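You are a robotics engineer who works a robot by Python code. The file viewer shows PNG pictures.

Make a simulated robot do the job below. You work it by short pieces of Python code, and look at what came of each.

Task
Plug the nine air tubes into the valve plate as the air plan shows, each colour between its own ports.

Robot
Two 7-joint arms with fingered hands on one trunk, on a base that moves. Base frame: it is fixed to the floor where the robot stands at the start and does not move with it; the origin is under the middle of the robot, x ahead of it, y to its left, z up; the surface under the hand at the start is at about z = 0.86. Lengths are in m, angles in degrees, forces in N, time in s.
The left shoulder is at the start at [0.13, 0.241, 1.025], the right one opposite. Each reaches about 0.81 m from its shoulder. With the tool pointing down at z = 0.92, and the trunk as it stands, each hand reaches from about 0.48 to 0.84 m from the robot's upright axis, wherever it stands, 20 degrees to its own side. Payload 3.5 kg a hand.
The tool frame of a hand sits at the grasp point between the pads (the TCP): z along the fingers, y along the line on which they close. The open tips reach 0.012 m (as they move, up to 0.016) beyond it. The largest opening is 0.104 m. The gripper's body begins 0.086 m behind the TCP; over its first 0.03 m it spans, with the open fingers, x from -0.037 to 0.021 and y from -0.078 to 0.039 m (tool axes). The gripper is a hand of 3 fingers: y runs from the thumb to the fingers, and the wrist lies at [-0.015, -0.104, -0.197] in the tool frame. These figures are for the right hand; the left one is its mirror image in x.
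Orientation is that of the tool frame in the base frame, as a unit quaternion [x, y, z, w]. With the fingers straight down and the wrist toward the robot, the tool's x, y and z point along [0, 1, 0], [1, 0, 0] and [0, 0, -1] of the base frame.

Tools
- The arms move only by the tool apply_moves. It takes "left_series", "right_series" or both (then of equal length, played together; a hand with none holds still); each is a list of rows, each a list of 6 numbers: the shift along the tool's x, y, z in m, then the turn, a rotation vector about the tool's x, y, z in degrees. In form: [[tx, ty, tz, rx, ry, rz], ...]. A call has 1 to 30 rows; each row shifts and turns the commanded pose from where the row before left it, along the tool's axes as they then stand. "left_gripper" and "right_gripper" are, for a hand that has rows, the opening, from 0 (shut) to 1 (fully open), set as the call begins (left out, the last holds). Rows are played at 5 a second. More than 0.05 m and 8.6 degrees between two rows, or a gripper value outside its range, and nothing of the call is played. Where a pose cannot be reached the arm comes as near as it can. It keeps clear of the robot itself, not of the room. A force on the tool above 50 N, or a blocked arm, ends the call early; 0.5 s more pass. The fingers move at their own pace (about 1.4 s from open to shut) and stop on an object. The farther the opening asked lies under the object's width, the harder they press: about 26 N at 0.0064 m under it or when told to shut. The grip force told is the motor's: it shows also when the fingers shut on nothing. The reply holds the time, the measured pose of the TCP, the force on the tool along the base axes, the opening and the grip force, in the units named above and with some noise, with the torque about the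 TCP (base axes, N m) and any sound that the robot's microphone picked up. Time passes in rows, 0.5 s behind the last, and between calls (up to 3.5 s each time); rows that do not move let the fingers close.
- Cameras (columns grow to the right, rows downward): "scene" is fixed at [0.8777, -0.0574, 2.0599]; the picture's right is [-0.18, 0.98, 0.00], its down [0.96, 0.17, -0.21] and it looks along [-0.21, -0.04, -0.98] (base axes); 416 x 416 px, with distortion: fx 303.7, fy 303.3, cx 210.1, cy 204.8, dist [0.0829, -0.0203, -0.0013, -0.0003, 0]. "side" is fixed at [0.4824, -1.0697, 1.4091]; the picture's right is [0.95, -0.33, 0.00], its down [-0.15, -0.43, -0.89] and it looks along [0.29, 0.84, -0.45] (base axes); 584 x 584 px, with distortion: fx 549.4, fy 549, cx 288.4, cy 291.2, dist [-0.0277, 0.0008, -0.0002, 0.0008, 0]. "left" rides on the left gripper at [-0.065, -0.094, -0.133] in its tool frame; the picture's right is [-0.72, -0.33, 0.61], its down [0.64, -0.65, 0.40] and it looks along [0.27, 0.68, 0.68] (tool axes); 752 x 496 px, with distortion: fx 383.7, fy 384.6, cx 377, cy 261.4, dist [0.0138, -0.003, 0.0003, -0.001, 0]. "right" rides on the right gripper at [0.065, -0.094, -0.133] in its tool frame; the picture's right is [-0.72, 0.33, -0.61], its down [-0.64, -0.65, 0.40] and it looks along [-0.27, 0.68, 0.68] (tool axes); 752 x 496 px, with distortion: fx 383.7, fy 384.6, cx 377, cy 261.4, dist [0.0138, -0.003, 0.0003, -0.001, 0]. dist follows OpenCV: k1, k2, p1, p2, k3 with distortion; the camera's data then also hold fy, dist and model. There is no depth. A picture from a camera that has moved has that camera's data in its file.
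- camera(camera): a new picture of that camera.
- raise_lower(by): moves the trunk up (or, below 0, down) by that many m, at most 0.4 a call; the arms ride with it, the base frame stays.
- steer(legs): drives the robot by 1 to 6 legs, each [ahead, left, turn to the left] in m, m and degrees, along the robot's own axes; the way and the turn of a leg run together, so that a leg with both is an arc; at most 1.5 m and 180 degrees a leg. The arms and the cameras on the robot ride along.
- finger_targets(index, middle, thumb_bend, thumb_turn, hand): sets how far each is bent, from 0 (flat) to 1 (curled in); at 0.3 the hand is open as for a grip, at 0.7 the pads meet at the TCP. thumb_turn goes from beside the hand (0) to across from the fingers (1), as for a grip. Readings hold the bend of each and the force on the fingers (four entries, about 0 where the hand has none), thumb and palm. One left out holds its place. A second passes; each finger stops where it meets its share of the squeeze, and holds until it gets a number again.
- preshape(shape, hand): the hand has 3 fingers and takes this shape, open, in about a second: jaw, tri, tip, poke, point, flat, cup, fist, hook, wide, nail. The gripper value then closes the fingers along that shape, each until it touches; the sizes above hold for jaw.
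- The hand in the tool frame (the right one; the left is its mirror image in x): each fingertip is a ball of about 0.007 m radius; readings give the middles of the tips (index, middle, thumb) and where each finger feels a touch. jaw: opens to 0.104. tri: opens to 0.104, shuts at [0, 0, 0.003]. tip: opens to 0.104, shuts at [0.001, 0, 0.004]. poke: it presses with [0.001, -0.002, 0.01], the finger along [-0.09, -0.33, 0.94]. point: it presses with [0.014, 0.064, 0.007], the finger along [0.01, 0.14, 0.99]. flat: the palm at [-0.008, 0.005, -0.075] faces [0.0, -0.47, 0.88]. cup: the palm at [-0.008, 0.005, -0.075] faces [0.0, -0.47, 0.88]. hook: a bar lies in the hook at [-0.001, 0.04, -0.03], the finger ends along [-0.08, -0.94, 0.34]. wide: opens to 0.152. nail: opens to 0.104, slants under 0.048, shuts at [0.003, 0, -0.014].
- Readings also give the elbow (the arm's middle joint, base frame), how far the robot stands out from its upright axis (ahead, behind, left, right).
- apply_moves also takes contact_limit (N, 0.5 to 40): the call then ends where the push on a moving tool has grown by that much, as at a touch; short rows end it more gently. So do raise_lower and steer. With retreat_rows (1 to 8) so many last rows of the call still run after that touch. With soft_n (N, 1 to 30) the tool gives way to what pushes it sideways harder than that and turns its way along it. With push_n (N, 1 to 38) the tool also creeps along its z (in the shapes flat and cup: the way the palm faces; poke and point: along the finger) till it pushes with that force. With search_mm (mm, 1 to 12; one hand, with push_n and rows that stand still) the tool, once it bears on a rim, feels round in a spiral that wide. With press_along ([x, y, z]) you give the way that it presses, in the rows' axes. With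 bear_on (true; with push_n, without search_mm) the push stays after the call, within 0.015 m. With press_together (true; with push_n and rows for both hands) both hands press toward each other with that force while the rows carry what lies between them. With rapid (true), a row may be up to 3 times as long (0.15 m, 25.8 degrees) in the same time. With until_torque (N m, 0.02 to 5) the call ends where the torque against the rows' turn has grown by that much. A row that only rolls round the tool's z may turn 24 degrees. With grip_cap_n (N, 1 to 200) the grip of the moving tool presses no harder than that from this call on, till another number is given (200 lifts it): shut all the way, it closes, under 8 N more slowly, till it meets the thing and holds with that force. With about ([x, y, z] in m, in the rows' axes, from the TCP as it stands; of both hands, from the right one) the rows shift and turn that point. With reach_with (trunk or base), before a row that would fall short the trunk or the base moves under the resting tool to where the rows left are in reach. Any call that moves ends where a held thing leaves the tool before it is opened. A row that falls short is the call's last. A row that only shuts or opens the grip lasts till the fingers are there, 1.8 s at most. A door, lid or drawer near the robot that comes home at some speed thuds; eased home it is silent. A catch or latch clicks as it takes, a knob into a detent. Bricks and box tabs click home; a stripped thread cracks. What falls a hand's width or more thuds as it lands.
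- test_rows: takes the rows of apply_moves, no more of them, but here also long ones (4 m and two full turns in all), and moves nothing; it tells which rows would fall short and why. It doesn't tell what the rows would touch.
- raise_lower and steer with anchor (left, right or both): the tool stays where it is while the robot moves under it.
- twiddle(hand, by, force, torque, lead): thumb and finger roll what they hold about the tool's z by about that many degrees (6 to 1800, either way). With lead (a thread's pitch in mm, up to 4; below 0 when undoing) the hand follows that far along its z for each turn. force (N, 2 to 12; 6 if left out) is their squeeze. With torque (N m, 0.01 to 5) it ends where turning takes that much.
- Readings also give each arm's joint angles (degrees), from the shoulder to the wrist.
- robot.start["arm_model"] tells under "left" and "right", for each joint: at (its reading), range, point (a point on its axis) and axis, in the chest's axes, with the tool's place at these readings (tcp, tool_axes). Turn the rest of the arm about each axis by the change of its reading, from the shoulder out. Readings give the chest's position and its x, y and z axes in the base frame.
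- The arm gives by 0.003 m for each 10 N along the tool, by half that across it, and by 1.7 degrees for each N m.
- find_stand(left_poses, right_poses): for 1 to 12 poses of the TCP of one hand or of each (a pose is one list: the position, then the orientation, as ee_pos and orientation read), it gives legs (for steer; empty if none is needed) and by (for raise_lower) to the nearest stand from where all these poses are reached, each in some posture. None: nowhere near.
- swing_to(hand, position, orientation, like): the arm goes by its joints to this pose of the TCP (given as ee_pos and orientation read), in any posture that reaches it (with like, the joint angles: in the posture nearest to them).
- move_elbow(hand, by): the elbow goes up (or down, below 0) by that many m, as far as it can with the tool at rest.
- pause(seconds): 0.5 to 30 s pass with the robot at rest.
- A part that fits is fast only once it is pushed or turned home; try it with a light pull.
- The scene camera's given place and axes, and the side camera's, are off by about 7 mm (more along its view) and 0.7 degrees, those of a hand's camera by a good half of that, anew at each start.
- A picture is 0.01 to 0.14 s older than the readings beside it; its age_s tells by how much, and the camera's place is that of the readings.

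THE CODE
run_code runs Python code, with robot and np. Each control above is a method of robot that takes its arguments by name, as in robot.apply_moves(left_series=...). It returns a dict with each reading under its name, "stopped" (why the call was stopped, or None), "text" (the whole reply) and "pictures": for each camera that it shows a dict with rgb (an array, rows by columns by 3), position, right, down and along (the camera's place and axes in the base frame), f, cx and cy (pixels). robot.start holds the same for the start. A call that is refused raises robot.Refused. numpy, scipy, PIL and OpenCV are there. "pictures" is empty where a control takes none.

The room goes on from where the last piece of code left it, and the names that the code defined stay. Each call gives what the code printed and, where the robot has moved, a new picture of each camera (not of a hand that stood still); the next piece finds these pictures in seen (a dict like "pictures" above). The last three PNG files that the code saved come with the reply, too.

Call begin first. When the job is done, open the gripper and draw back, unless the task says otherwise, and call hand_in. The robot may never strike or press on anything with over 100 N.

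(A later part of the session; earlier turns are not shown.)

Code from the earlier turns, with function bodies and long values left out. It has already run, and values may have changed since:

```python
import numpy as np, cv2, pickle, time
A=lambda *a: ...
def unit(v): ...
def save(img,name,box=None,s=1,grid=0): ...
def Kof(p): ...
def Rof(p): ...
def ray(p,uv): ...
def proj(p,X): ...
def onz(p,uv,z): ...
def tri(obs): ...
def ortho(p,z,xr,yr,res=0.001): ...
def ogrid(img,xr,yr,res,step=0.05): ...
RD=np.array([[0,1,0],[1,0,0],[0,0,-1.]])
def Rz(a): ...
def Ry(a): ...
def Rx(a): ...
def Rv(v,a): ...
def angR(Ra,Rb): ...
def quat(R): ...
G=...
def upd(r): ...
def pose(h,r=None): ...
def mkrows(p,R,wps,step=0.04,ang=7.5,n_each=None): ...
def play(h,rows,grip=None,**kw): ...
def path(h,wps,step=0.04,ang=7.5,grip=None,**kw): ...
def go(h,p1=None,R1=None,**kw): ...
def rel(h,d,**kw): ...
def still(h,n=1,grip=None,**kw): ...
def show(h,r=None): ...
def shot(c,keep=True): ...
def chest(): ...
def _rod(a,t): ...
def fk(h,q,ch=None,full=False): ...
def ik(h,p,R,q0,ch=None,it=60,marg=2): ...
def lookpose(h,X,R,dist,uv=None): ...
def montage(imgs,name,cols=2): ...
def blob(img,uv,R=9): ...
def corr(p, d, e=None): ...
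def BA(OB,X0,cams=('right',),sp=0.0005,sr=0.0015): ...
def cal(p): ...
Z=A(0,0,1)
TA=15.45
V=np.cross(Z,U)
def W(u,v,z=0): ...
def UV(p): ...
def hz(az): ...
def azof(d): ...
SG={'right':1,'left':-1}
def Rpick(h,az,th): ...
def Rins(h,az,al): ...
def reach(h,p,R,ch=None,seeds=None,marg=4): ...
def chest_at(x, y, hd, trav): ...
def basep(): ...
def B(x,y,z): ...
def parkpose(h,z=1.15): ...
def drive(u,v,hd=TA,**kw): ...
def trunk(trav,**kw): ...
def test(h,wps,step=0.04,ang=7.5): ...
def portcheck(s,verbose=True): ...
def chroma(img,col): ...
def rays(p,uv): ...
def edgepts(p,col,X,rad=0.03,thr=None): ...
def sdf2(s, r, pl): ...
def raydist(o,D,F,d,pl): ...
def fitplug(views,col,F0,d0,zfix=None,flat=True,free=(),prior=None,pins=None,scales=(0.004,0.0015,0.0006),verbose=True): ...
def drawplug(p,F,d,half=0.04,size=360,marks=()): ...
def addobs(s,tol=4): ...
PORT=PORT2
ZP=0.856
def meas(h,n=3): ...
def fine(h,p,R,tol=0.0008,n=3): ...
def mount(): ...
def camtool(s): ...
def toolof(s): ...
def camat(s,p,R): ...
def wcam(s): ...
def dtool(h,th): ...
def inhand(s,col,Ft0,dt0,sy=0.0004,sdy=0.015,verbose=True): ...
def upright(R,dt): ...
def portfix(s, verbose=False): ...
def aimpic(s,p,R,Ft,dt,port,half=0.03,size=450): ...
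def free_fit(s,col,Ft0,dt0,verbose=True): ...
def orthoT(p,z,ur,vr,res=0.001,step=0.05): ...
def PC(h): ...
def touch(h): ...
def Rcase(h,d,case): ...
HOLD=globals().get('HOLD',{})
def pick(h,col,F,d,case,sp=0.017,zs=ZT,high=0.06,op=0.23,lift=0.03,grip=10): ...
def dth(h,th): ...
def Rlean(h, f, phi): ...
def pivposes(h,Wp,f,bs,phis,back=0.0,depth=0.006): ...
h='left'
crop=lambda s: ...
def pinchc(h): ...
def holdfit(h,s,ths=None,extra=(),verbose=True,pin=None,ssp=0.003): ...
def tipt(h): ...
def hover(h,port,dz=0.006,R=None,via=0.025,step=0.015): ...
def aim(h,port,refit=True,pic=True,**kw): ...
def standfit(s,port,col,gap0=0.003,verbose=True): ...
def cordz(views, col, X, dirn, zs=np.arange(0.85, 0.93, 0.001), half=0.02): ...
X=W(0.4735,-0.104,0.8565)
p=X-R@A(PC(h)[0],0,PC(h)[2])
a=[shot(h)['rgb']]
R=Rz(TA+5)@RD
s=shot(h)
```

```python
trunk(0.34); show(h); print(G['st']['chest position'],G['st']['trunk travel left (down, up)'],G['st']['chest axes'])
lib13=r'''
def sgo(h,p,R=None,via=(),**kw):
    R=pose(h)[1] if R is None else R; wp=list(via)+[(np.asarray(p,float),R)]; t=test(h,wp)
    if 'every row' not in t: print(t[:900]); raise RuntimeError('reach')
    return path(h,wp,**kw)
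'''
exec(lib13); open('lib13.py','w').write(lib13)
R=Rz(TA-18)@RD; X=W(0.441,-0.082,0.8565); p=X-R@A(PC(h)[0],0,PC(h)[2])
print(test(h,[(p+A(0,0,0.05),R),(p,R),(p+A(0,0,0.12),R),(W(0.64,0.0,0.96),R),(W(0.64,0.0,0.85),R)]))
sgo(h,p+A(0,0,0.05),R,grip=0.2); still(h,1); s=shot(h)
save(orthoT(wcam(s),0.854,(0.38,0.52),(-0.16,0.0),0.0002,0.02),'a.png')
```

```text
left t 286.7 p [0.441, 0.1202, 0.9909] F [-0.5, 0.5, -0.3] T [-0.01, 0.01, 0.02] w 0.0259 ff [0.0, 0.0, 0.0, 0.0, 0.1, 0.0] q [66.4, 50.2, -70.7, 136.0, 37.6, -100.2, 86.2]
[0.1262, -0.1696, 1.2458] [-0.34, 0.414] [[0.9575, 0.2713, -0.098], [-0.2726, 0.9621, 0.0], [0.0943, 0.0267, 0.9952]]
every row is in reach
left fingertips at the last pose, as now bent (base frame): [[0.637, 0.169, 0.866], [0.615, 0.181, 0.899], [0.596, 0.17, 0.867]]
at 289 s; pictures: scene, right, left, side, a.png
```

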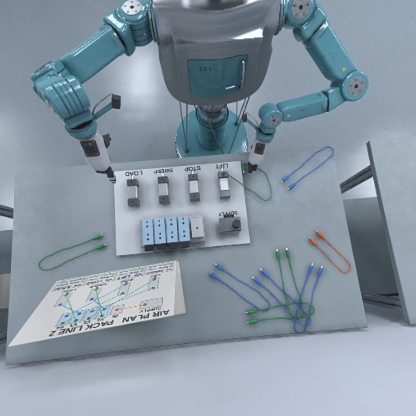

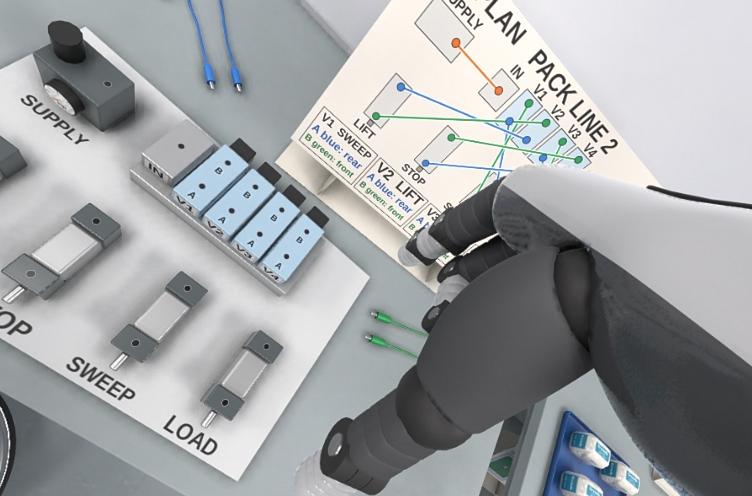

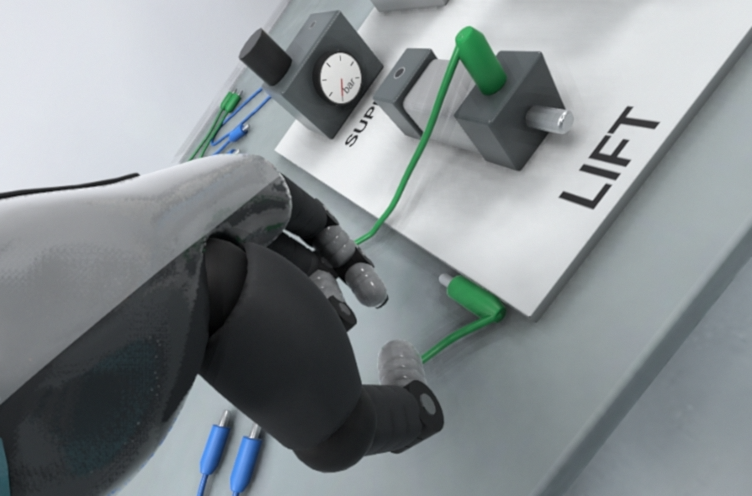

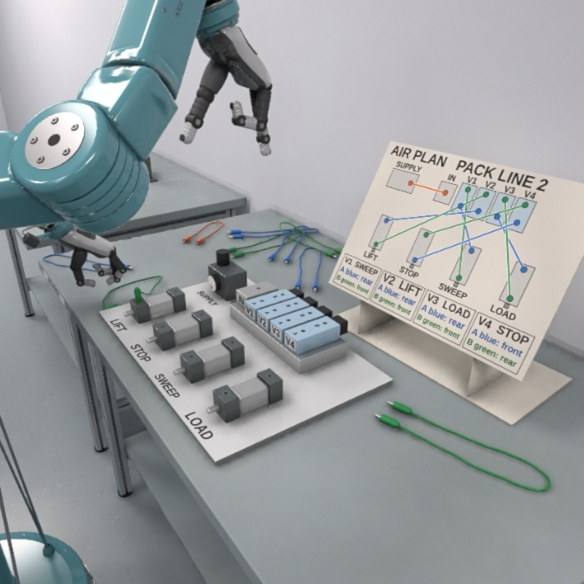

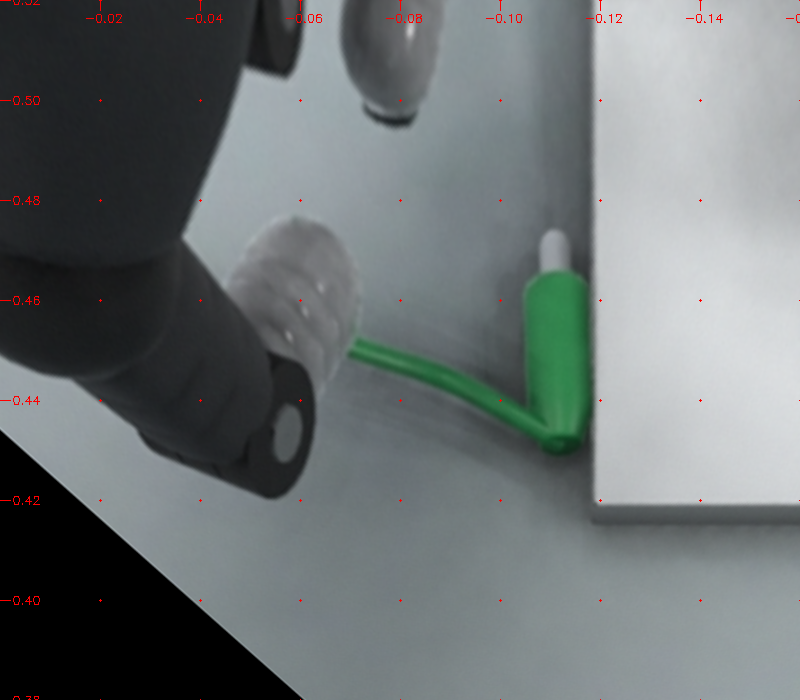

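```python
X=W(0.4475,-0.075,0.8565); p=X-R@A(PC(h)[0],0,PC(h)[2])
go(h,p+A(0,0,0.01),R,step=0.015); still(h,1); a=[save(shot(h)['rgb'],None,(280,200,560,440),2)]
r=go(h,p-A(0,0,0.004),R,step=0.002,contact_limit=2); touch(h); print(pose(h)[0][2]-p[2])
still(h,6,grip=0.0,grip_cap_n=8,push_n=2); touch(h); a.append(save(shot(h)['rgb'],None,(280,200,560,440),2))
rel(h,W(0,0.01,0.03),step=0.005); still(h,1); touch(h); a.append(save(shot(h)['rgb'],None,(280,200,560,440),2))
montage(a,'a.png',3)
```

```text
STOPPED: stopped in row 7 (left hand): the force on the tool changed by as much as was asked; the commanded pose now lies on the row's line, as far along as the tool got
  w 0.0206 ff [0.6, 0.0, 0.1, 0.1, 0.1] F [-0.9, 0.4, 0.2] tips [[-2.5, 19.0, -14.3], [-1.9, -18.2, -14.9]] touch [[-5.8, 13.2, -6.9], None, None]
0.0008999999999999009
  w 0.0 ff [1.2, 0.0, 0.0, 0.0, 0.0] F [0.6, -0.3, 1.0] tips [[-5.1, 3.9, -14.9], [-3.2, -9.1, -15.7]] touch [[-7.3, 6.4, -7.1], None, None]
  w 0.0 ff [0.0, 0.0, 0.0, 0.0, 0.0] F [-0.3, 0.1, 0.4] tips [[-5.1, 3.9, -14.9], [-3.2, -9.1, -15.7]] touch None
at 296 s; pictures: scene, left, side, a.png
```

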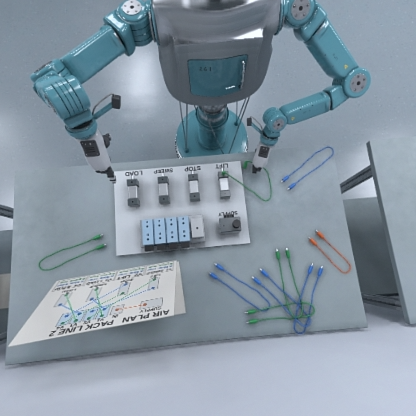

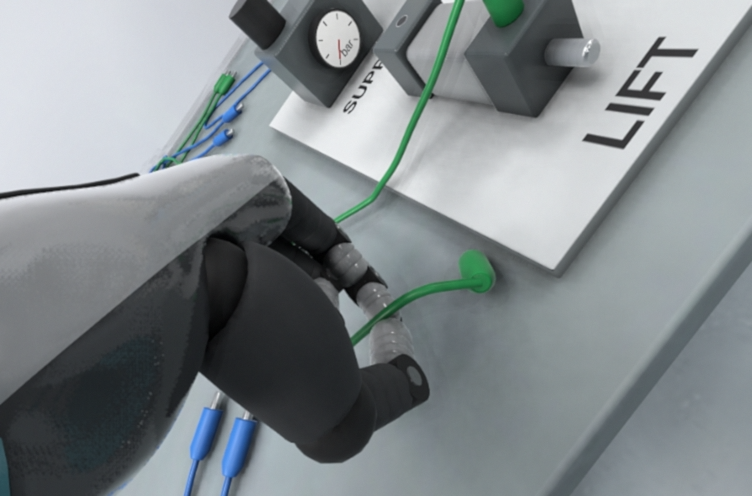

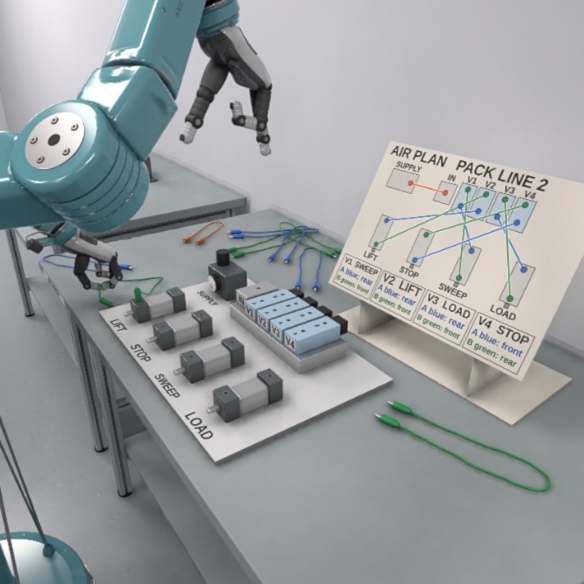

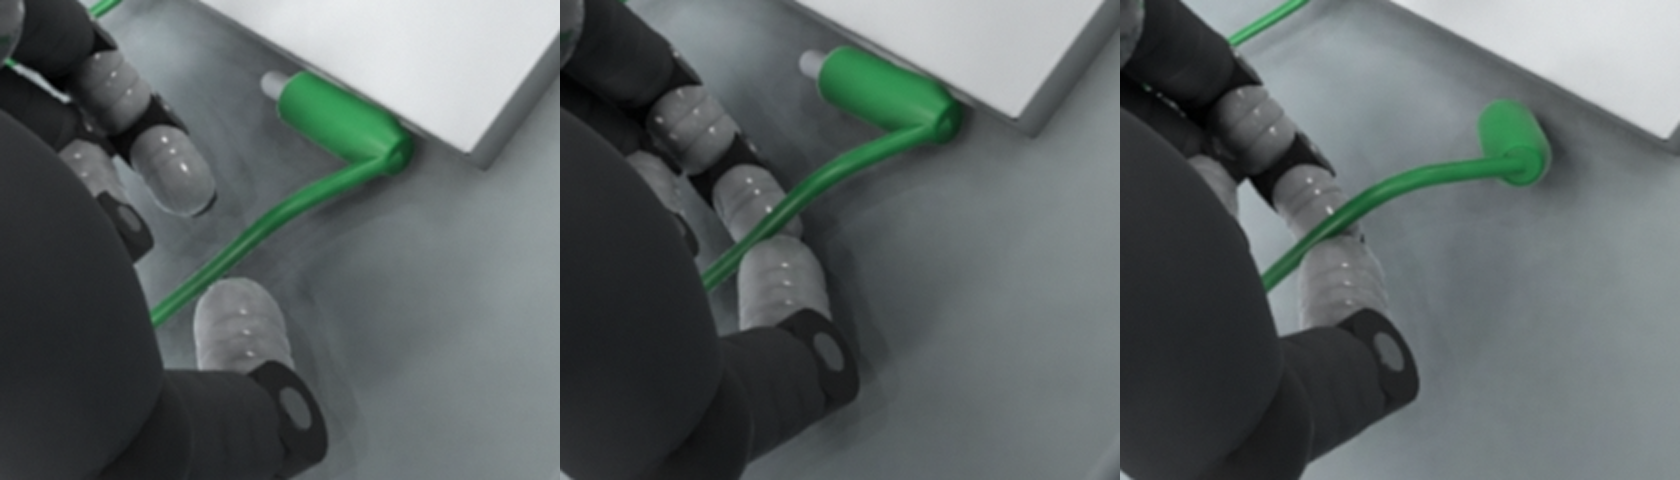

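```python
z=pose(h)[0][2]
sgo(h,W(0.50,-0.03,z+0.03),step=0.012); a=[shot(h)['rgb']]
sgo(h,W(0.58,-0.02,z+0.035),step=0.012); a.append(shot(h)['rgb'])
sgo(h,W(0.67,0.01,z+0.02),step=0.012); still(h,2)
montage(a,'a.png',2)
```

```text
at 303 s; pictures: scene, left, side, a.png
```

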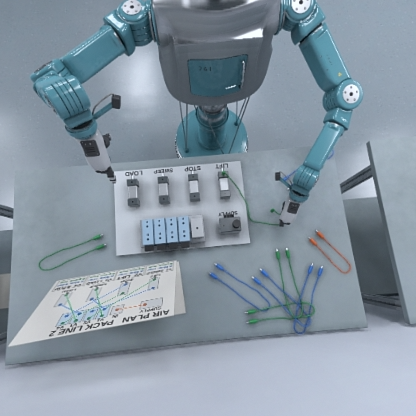

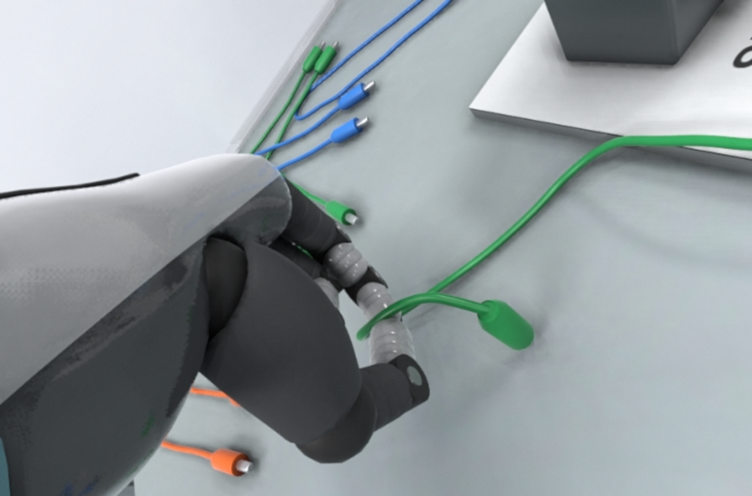

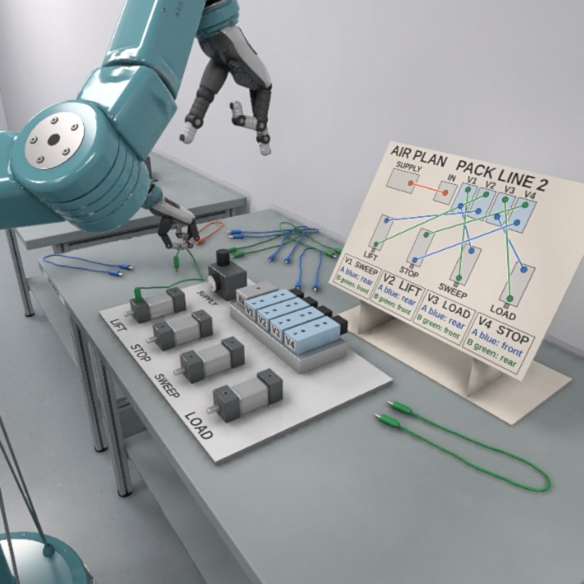

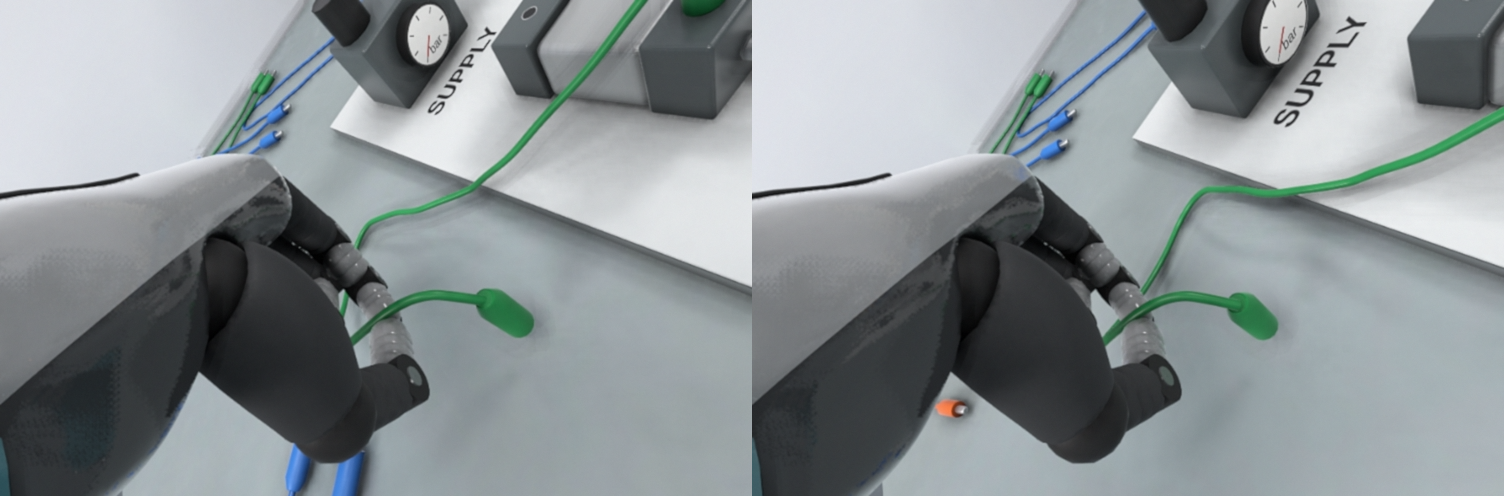

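```python
p=UV(pose(h)[0]); print(p)
sgo(h,W(0.665,0.02,0.875),step=0.008); sgo(h,W(0.66,0.05,0.849),step=0.006,contact_limit=3); upd(robot.pause(seconds=3)); a=[shot(h)['rgb']]
still(h,4,grip=0.3); rel(h,(0,0,0.06),step=0.012)
sgo(h,W(0.60,0.03,0.98),Rz(TA)@RD); still(h,1); s=shot(h)
save(orthoT(wcam(s),ZP,(0.50,0.80),(-0.22,0.12),0.0005,0.02),'a.png')
```

```text
[0.6708 0.0102 0.8901]
at 314 s; pictures: scene, left, side, a.png
```

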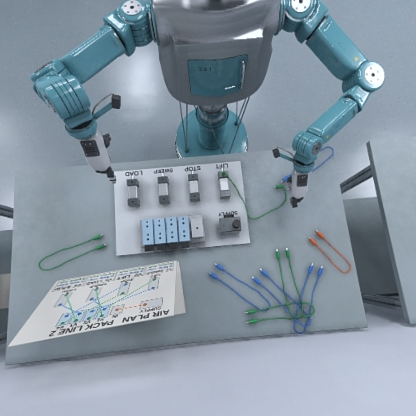

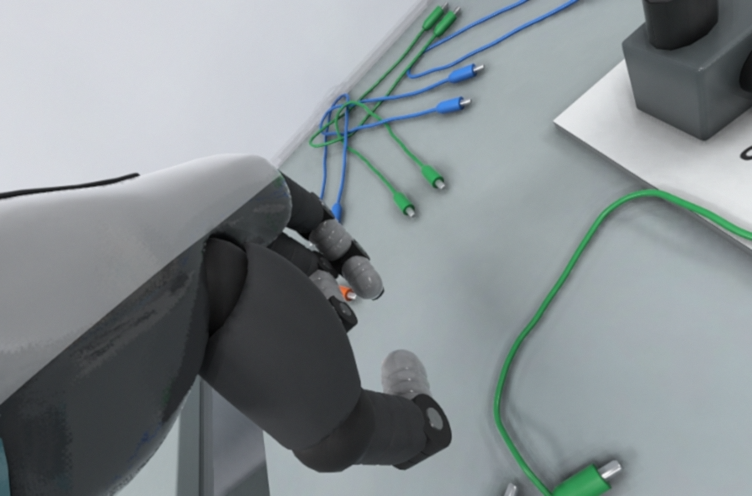

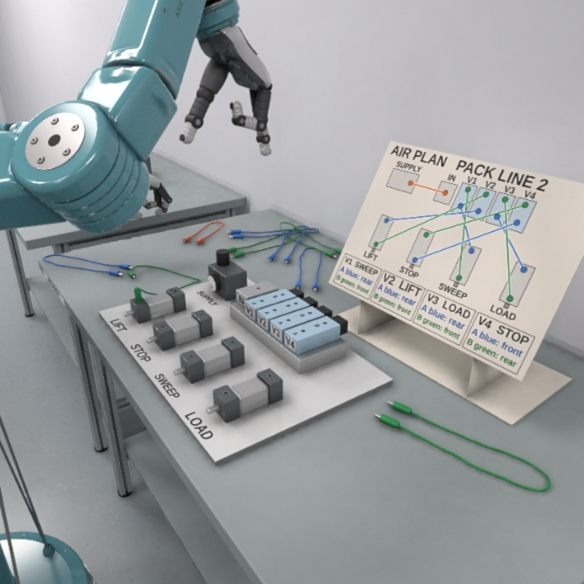

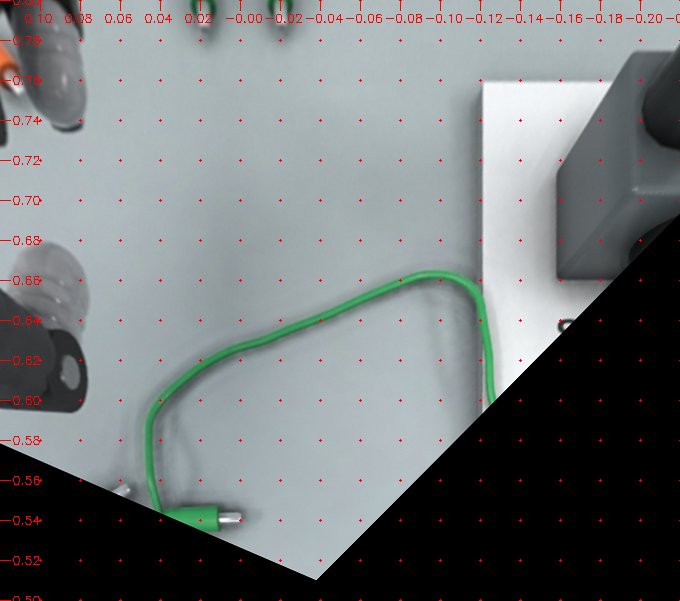

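```python
sgo(h,W(0.49,0.05,0.97),Rz(TA)@RD); still(h,1); s=shot(h)
save(orthoT(wcam(s),ZP,(0.44,0.64),(-0.08,0.16),0.0003,0.02),'a.png')
```

```text
at 315 s; pictures: scene, left, side, a.png
```

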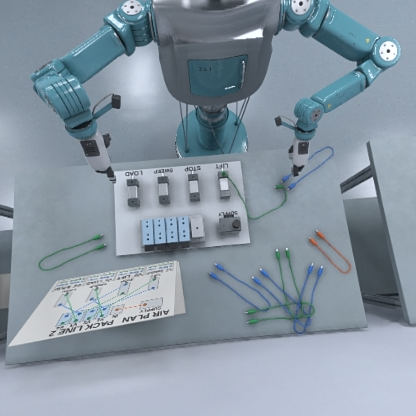

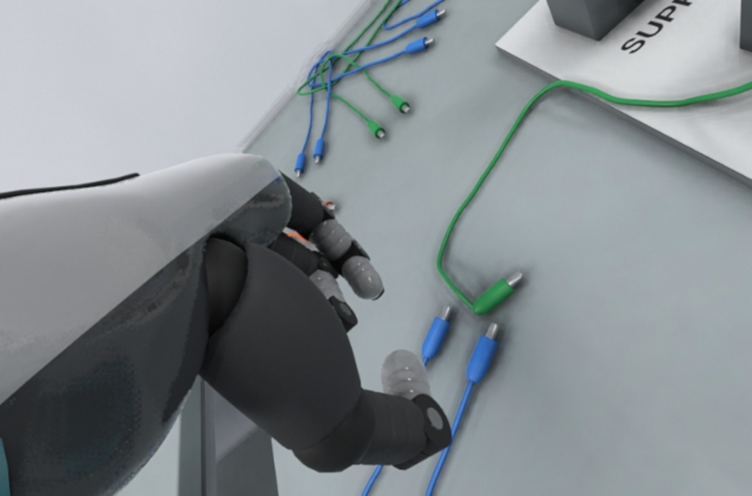

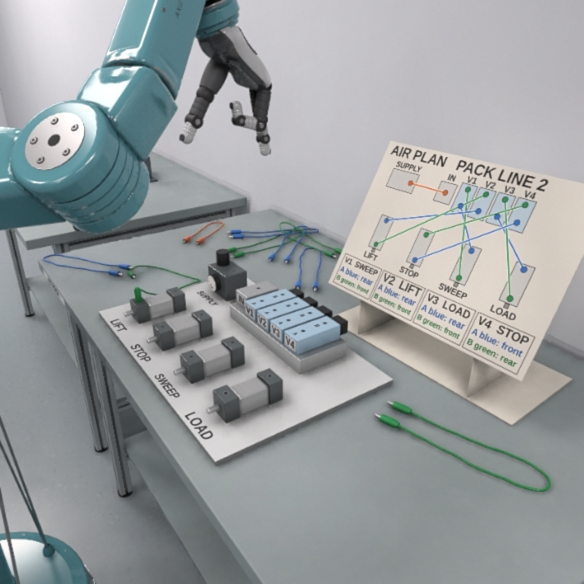

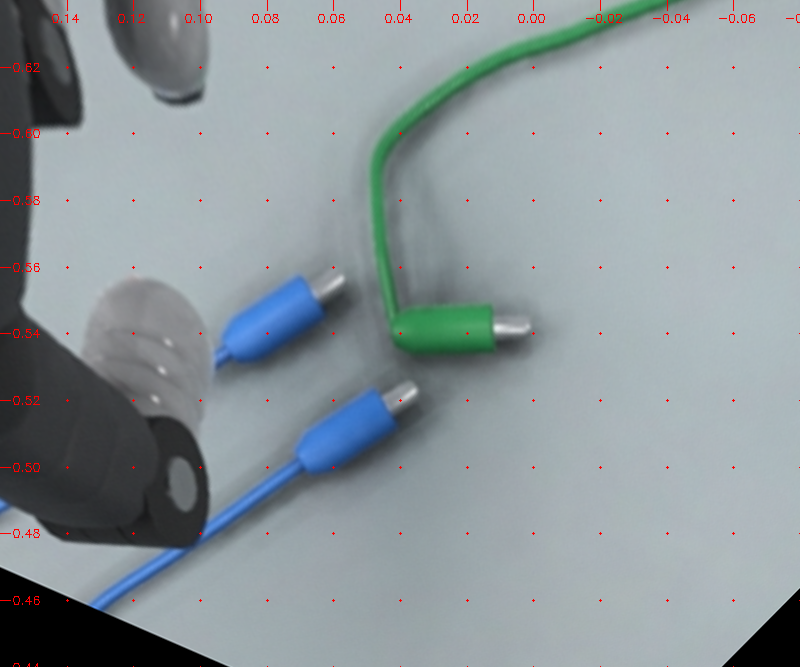

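```python
F,d=fitplug([wcam(s)],'green',W(0.5415,0.012,ZP),-V,zfix=ZP)
R=Rcase(h,d,'A'); print(test(h,[(F+A(0,0,0.05),R),(F-A(0,0,0.016),R)]))
pick(h,'green',F,d,'A',sp=0.015)
holdfit(h,G['shots'][-1])
```

```text
fit F [0.5185 0.1565 0.856 ] az -73.0 el -0.0 [(120, 0.29)] {}
every row is in reach
left fingertips at the last pose, as now bent (base frame): [[0.542, 0.16, 0.853], [0.513, 0.163, 0.887], [0.498, 0.147, 0.855]]
fit F [0.5173 0.1562 0.856 ] az -73.0 el -0.0 [(167, 0.33)] {}
fit F [0.5177 0.1561 0.856 ] az -74.6 el -0.0 [(150, 0.36)] {}
STOPPED: stopped in row 5 (left hand): the force on the tool changed by as much as was asked; the commanded pose now lies on the row's line, as far along as the tool got
  touch z 0.8428 expected 0.842
  w 0.0239 ff [0.6, 0.0, 0.1, 0.0, 0.0] F [-0.3, 0.4, 0.6] tips [[-2.0, 19.0, -13.3], [-2.4, -19.9, -14.6]] touch [[-6.4, 15.9, -6.1], None, None]
  w 0.0078 ff [9.8, 0.0, 0.1, 0.0, 6.0] F [-0.3, 0.4, 4.0] tips [[-3.6, 9.8, -14.1], [-2.2, -12.7, -15.1]] touch [[-5.0, 8.4, -10.8], None, [-2.4, -8.5, -15.1]]
fit F [0.5167 0.154  0.856 ] az -76.7 el -0.0 [(167, 0.48)] {}
  in tool F [-19.4  -2.7 -13.4] d [-0.999 -0.05   0.004] pinch at 16.5 mm
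  w 0.0063 ff [10.2, 0.0, 0.0, 0.0, 10.2] F [0.4, 0.1, -0.5] tips [[-4.2, 9.3, -13.4], [-2.7, -13.0, -15.5]] touch [[-3.9, 4.9, -13.5], None, [-2.7, -7.2, -15.2]]
  hold F [-19.5  -1.8 -10.8] d [-0.985 -0.004  0.175] th 10.1 sp 16.9 off [ 0.1 -0.7  0.7] tip [-31.3  -1.8  -8.7] score 78
at 325 s; pictures: scene, left, side, a.png
```

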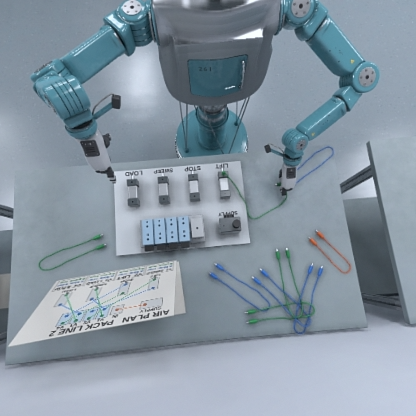

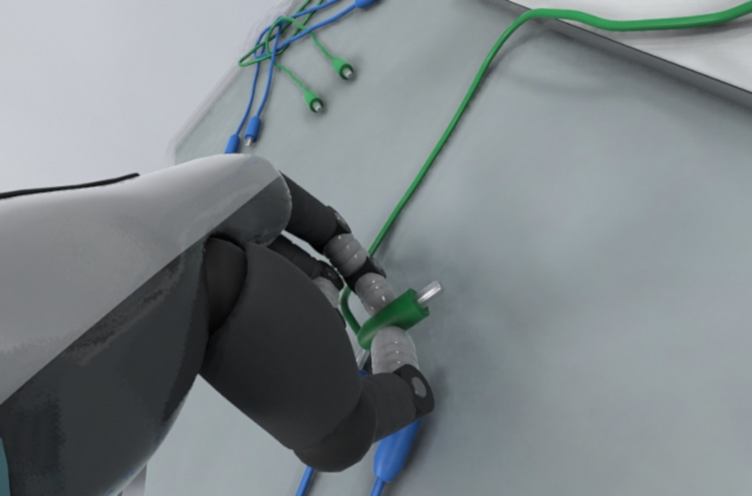

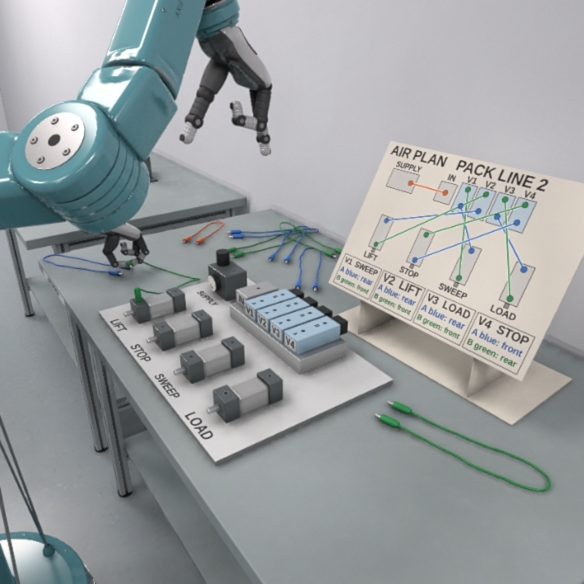

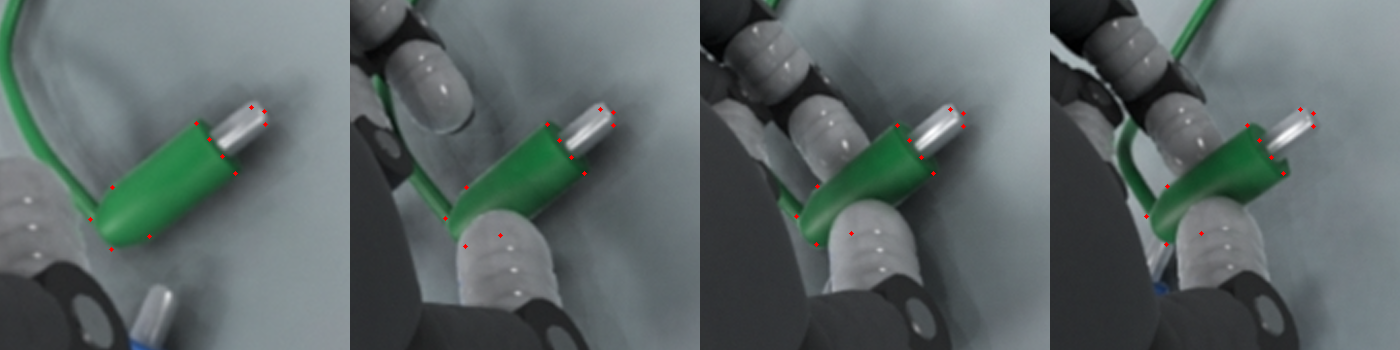

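```python
lib14=r'''
def PC(h): return A(SG[h]*0.003,-0.0016,-0.0145)
def crop(s): return save(s['rgb'],None,(330,250,490,410) if s['cam']=='left' else (262,250,422,410),2.4)
def pivot(h,Wp,f,phi0=45,phi1=12,b1=90,n=4,high=0.05,dry=False):
    H=HOLD[h]; b0=phi0+max(0,min(H['th'],60))
    ps=pivposes(h,Wp,f,np.linspace(b0,b1,n+1),np.linspace(phi0,phi1,n+1)); p0,R0=pivposes(h,Wp,f,[b0],[phi0],back=0.007)[0]
    wp=[(p0+A(0,0,high),R0),(p0,R0)]; t=test(h,wp+ps)
    if 'every row' not in t: print(t[:900]); raise RuntimeError('reach')
    if dry: return
    path(h,wp[:1],step=0.025,ang=6); r=path(h,wp[1:],step=0.006,contact_limit=4); still(h,1); a=[crop(shot(h))]
    if r['stopped']: montage(a,'b.png',4); touch(h); raise RuntimeError('bump')
    for k,(p,R) in enumerate(ps):
        r=path(h,[(p,R)],step=0.002,ang=3,contact_limit=5); a.append(crop(shot(h)))
        if k in(2,n) or r['stopped']: touch(h)
        if r['stopped']: break
    rel(h,-f*0.003,step=0.002); rel(h,(0,0,0.025),step=0.01); still(h,1); touch(h)
    H['th']=b1-phi1-8; s=shot(h); F,d=holdfit(h,s); a.append(drawplug(camtool(s),F,d,0.03,384)); montage(a,'b.png',4)
    H['sp']=float((F-PC(h))@d)
'''
exec(lib14); open('lib14.py','w').write(lib14)
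HOLD[h]['th']=3
sgo(h,W(0.55,0.02,1.0),step=0.02)
drive(0.065,-0.38); trunk(0.2,anchor='both'); show(h); touch(h)
pivot(h,PORT['LIFTr']+V*0.020,-V)
```

```text
base [ 0.0659 -0.3787] 16.1
left t 332.1 p [0.5986, -0.0026, 0.9998] F [-0.3, -0.8, 0.0] T [0.0, -0.01, -0.01] w 0.0063 ff [10.0, 0.1, 0.0, 0.0, 10.0, 0.0] q [95.2, 52.9, -60.7, 124.4, 64.6, -97.4, 63.5]
  w 0.0063 ff [10.0, 0.1, 0.0, 0.0, 10.0] F [-0.3, -0.8, 0.0] tips [[-3.2, 9.2, -14.1], [-2.7, -12.3, -15.3]] touch [[-3.4, 4.9, -13.9], None, [-3.4, -8.5, -15.2]]
  w 0.0064 ff [9.9, 0.0, 0.0, 0.1, 9.6] F [-0.7, 2.4, 1.5] tips [[-2.4, 9.0, -12.9], [-2.0, -12.3, -15.2]] touch [[-2.8, 5.3, -13.5], None, [-2.3, -7.2, -14.4]]
  w 0.0064 ff [10.2, 0.0, 0.0, 0.0, 9.7] F [-0.5, 1.9, 0.4] tips [[-3.2, 9.7, -13.3], [-2.0, -12.3, -15.2]] touch [[-2.0, 6.0, -9.3], None, [-0.4, -7.4, -12.7]]
  w 0.0064 ff [5.4, 0.0, 0.0, 0.0, 5.0] F [0.4, 0.3, -0.4] tips [[-4.0, 9.5, -13.9], [-2.6, -13.0, -15.2]] touch [[-3.1, 3.8, -12.9], None, [-1.4, -8.3, -13.9]]
  hold F [-8.5 -3.6  0.4] d [-0.406 -0.03   0.914] th 66.1 sp 15.9 off [ 1.  -1.5  0.4] tip [-13.4  -4.   11.4] score 109
at 345 s; pictures: scene, right, left, side, b.png
```

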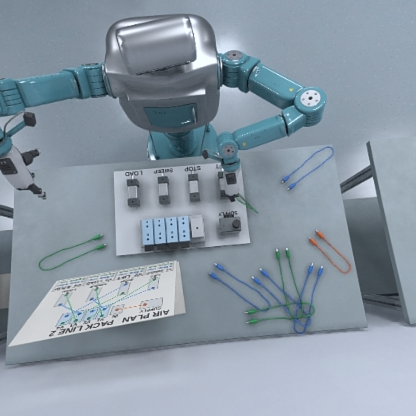

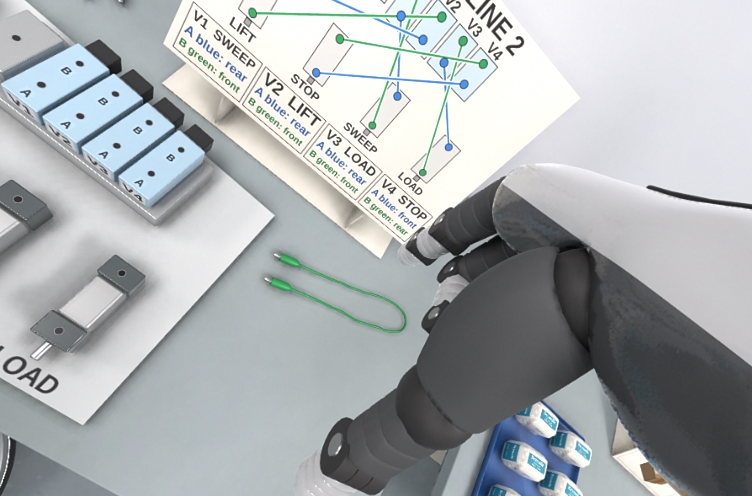

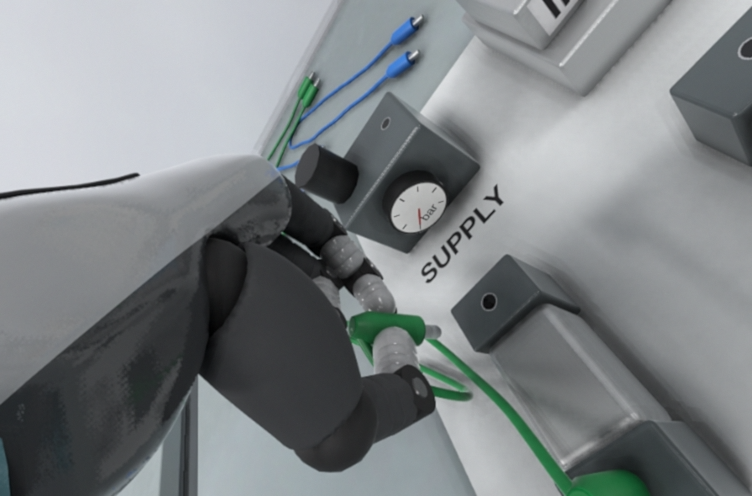

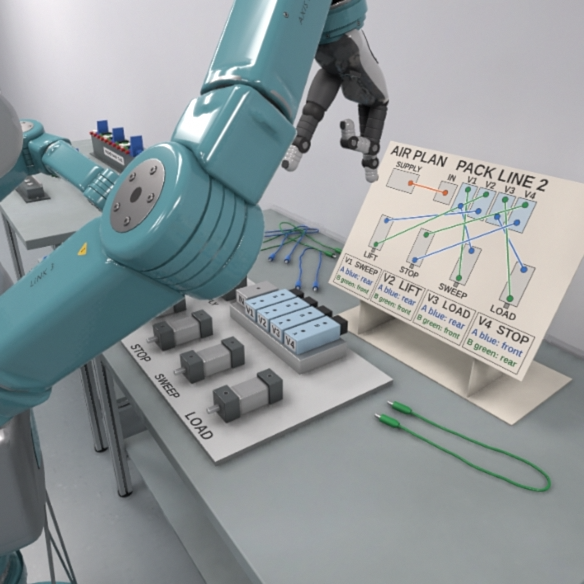

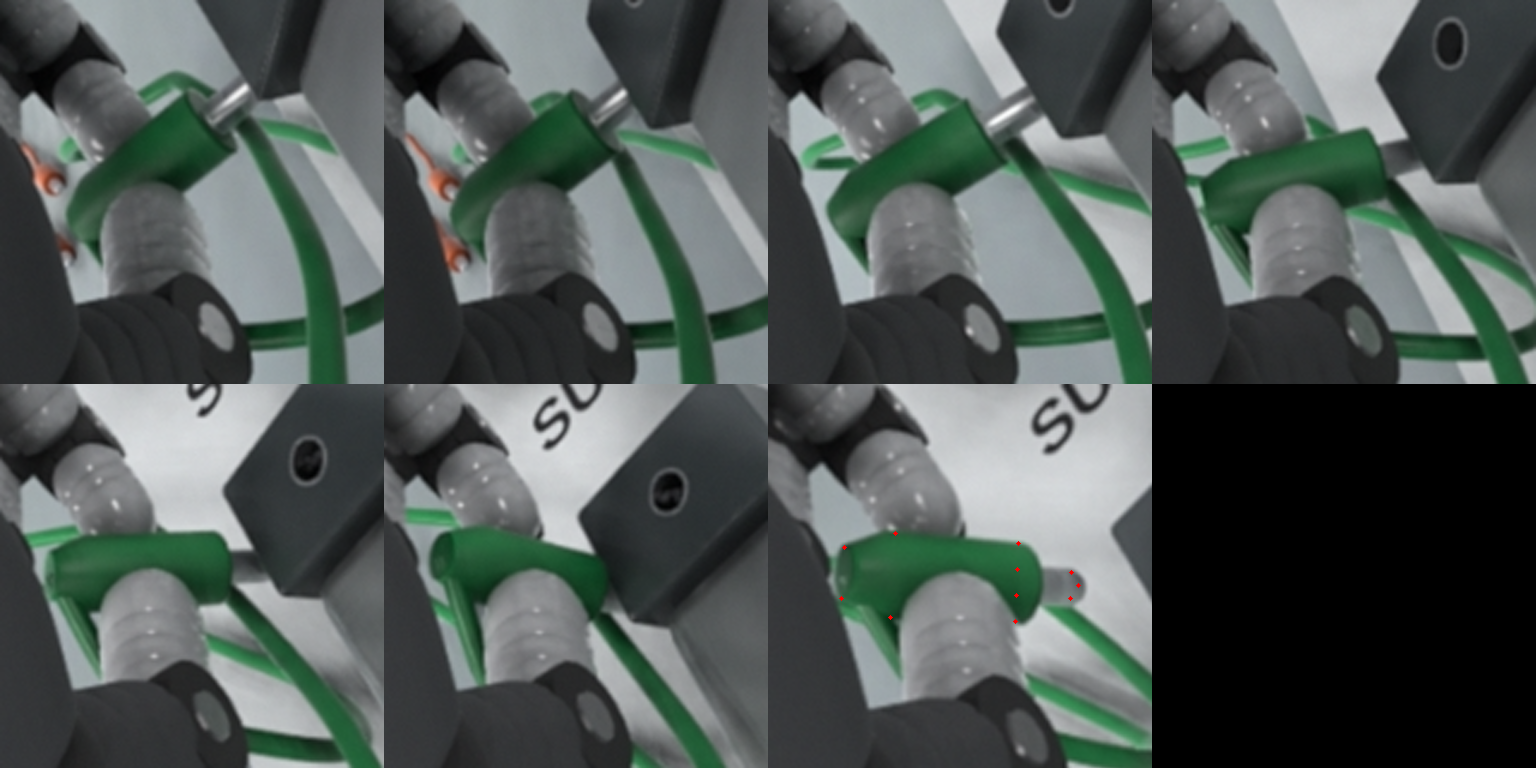

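```python
port='V2B'
R=upright(pose(h)[1],HOLD[h]['d'])
sgo(h,W(0.57,-0.22,1.08),R,step=0.02); sgo(h,W(0.68,-0.39,1.05),R,step=0.02)
hover(h,port,dz=0.005,via=0.03); touch(h); e=aim(h,port)
```

```text
w 0.006 ff [4.7, 0.1, 0.0, 0.1, 4.3] F [-0.6, 0.3, -0.2] tips [[-4.2, 9.0, -12.5], [-2.1, -12.7, -15.3]] touch [[-4.0, 4.8, -12.2], None, [-1.4, -7.8, -13.8]]
  hold F [-9.1 -3.9  0.1] d [-0.468 -0.052  0.882] th 62.1 sp 15.9 off [ 1.4 -1.4  0.6] tip [-14.7  -4.5  10.7] score 128
 portfix [-0.  -0.   0.  -0.1  0.4  0.7] ['V2A', 'V2B', 'V3A', 'V3B', 'V4B'] res 0.28
  tip-port mm (u,v,z) [ 0.6 -1.4  4.7] lean deg [-1.2 -4. ] port seen True
at 353 s; pictures: scene, left, side, a.png
```

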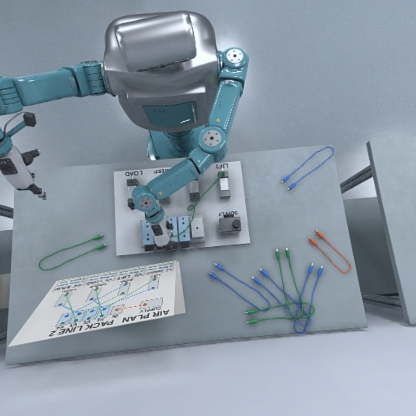

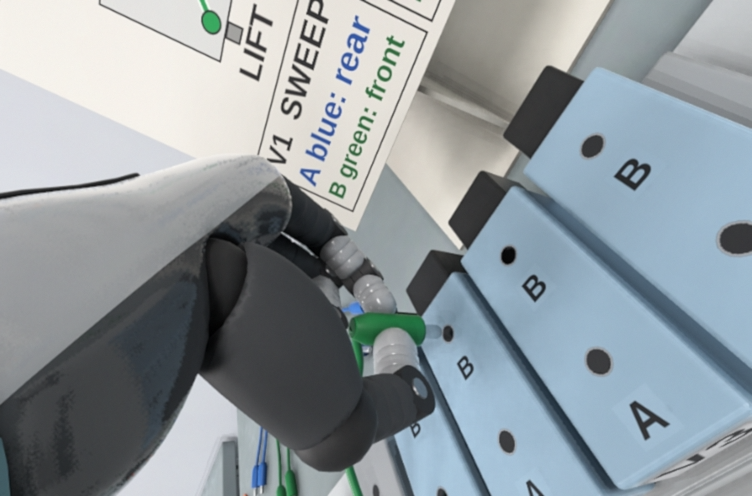

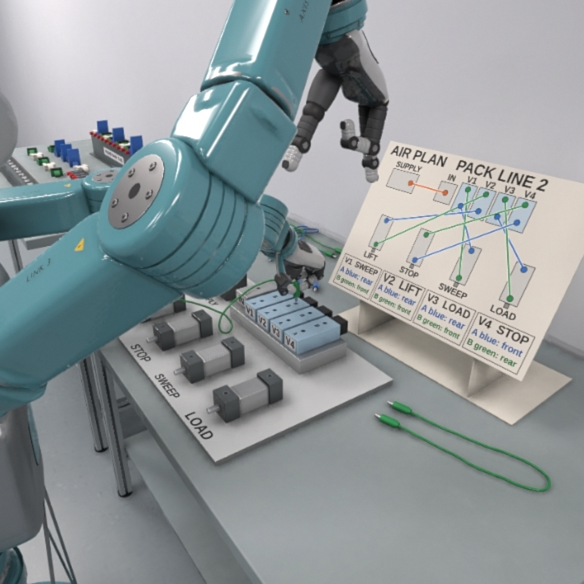

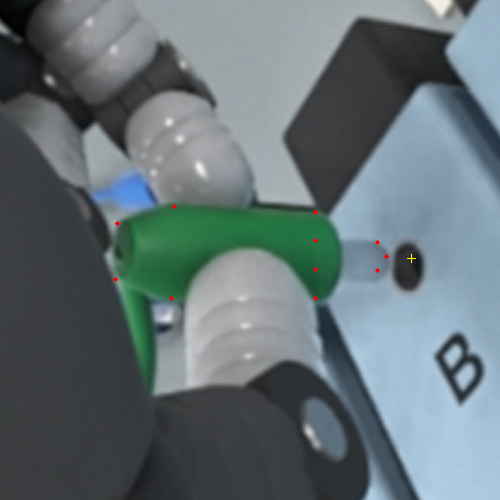

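```python
lib15=r'''
def standfit(s,port,col,gap0=0.003,verbose=True):
    pp,RR,o=portfix(s); c=camat(s,pp,RR); X=PORT[port]
    pr=lambda F,d:np.r_[(F+d*(F[2]-X[2])-X)[:2]/0.0003,d[:2]/0.03]
    F,d=fitplug([c],col,X+Z*gap0,-Z,flat=False,prior=pr,scales=(0.002,0.001,0.0005),verbose=False)
    if verbose: print('  standing: gap %.1f mm'%((F[2]-X[2])*1000),'xy',(UV(F-X)[:2]*1000).round(1),'lean',np.degrees(UV(d)[:2]).round(1))
    return F,d,c,pp,RR
def enter(h,port,e,depth=0.0052):
    a=[]
    rel(h,(-e[0],-e[1],0.002-e[2]),step=0.002); still(h,1); e=aim(h,port,pic=False); a.append(G['aimpic'])
    if np.hypot(e[0],e[1])>0.0005: rel(h,(-0.8*e[0],-0.8*e[1],0)); still(h,1)
    G['used'].add(port)
    r=rel(h,(0,0,-depth-e[2]),step=0.001,contact_limit=3.5); still(h,2); touch(h)
    if G['st'][h+'_gripper_width']<0.003: montage(a,'a.png',3); raise RuntimeError('lost')
    e=aim(h,port,pic=False); a.append(G['aimpic']); montage(a,'a.png',3); return e
def home(h,port,pull=True):
    col=HOLD[h]['col']; snap=False; still(h,3,grip=0.0,grip_cap_n=200); touch(h); gap=0.007; a=[]
    for i in range(12):
        r=rel(h,(0,0,-0.002),step=0.001,contact_limit=12); sn='snap' in r['text']; r=still(h,2); sn|='snap' in r['text']; snap|=sn
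        fz=G['st'][h+'_force'][2]; s=shot(h); F,d,c,pp,RR=standfit(s,port,col,gap,False); gap=F[2]-PORT[port][2]; pz=(pp+RR@PC(h)-PORT[port])
        print('  push F',G['st'][h+'_force'],'grip',G['st'][h+'_finger forces'][0],'gap %.1f'%(gap*1000),'pinch',(pz*1000).round(1))
        if (snap and (fz>12.5 or gap<0.0003)) or fz>19 or pz[2]<0.0108 or G['st'][h+'_gripper_width']<0.003: break
    a.append(drawplug(c,F,d,0.035,500)); montage(a,'b.png',1)
    G.setdefault('snapped',{})[port]=snap
    if not snap: raise RuntimeError('no snap')
    if pull:
        rel(h,(0,0,fz*0.0004),step=0.002)
        for i in range(8):
            r=rel(h,(0,0,0.0015),step=0.0015); r=still(h,2)
            if r[h+'_force'][2]<-2.5: break
        s=shot(h); print('  pull',r[h+'_force']); standfit(s,port,col,0.0)
    else: rel(h,(0,0,fz*0.0004),step=0.002)
def letgo(h,op=0.18,up=0.07):
    still(h,3,grip=op); rel(h,(0,0,0.03),step=0.008,contact_limit=4); touch(h); rel(h,(0,0,up-0.03),step=0.015,contact_limit=4); HOLD.pop(h,None)
'''
exec(lib15); open('lib15.py','w').write(lib15)
e=enter(h,port,e)
```

```text
hold F [-9.1 -3.9  0.1] d [-0.474 -0.058  0.879] th 61.7 sp 15.9 off [ 1.4 -1.4  0.7] tip [-14.8  -4.6  10.6] score 127
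 portfix [-0.2  0.   0.7  0.1  0.3  0.9] ['V2A', 'V2B', 'V3A', 'V3B', 'V4B'] res 0.22
  tip-port mm (u,v,z) [ 0.5 -0.2  2.3] lean deg [-1.6 -4.5] port seen True
STOPPED: stopped in row 6 (left hand): the force on the tool changed by as much as was asked; the commanded pose now lies on the row's line, as far along as the tool got
  w 0.0065 ff [5.7, 0.1, 0.0, 0.1, 5.1] F [0.4, -0.6, 0.8] tips [[-3.3, 9.4, -13.4], [-3.2, -12.9, -14.4]] touch [[-2.8, 4.2, -13.2], None, [-1.0, -8.0, -13.2]]
  hold F [-8.7 -3.8 -0.8] d [-0.469 -0.042  0.882] th 62.0 sp 14.9 off [ 1.2 -1.5  0.6] tip [-14.4  -4.3   9.8] score 124
 portfix [ 0.  -0.3  0.6 -0.1  0.1 -0.3] ['V2A', 'V3A', 'V3B', 'V4B'] res 0.14
  tip-port mm (u,v,z) [-1.  -0.3  0.6] lean deg [-0.7 -4.2] port seen False
at 357 s; pictures: scene, left, side, a.png
```

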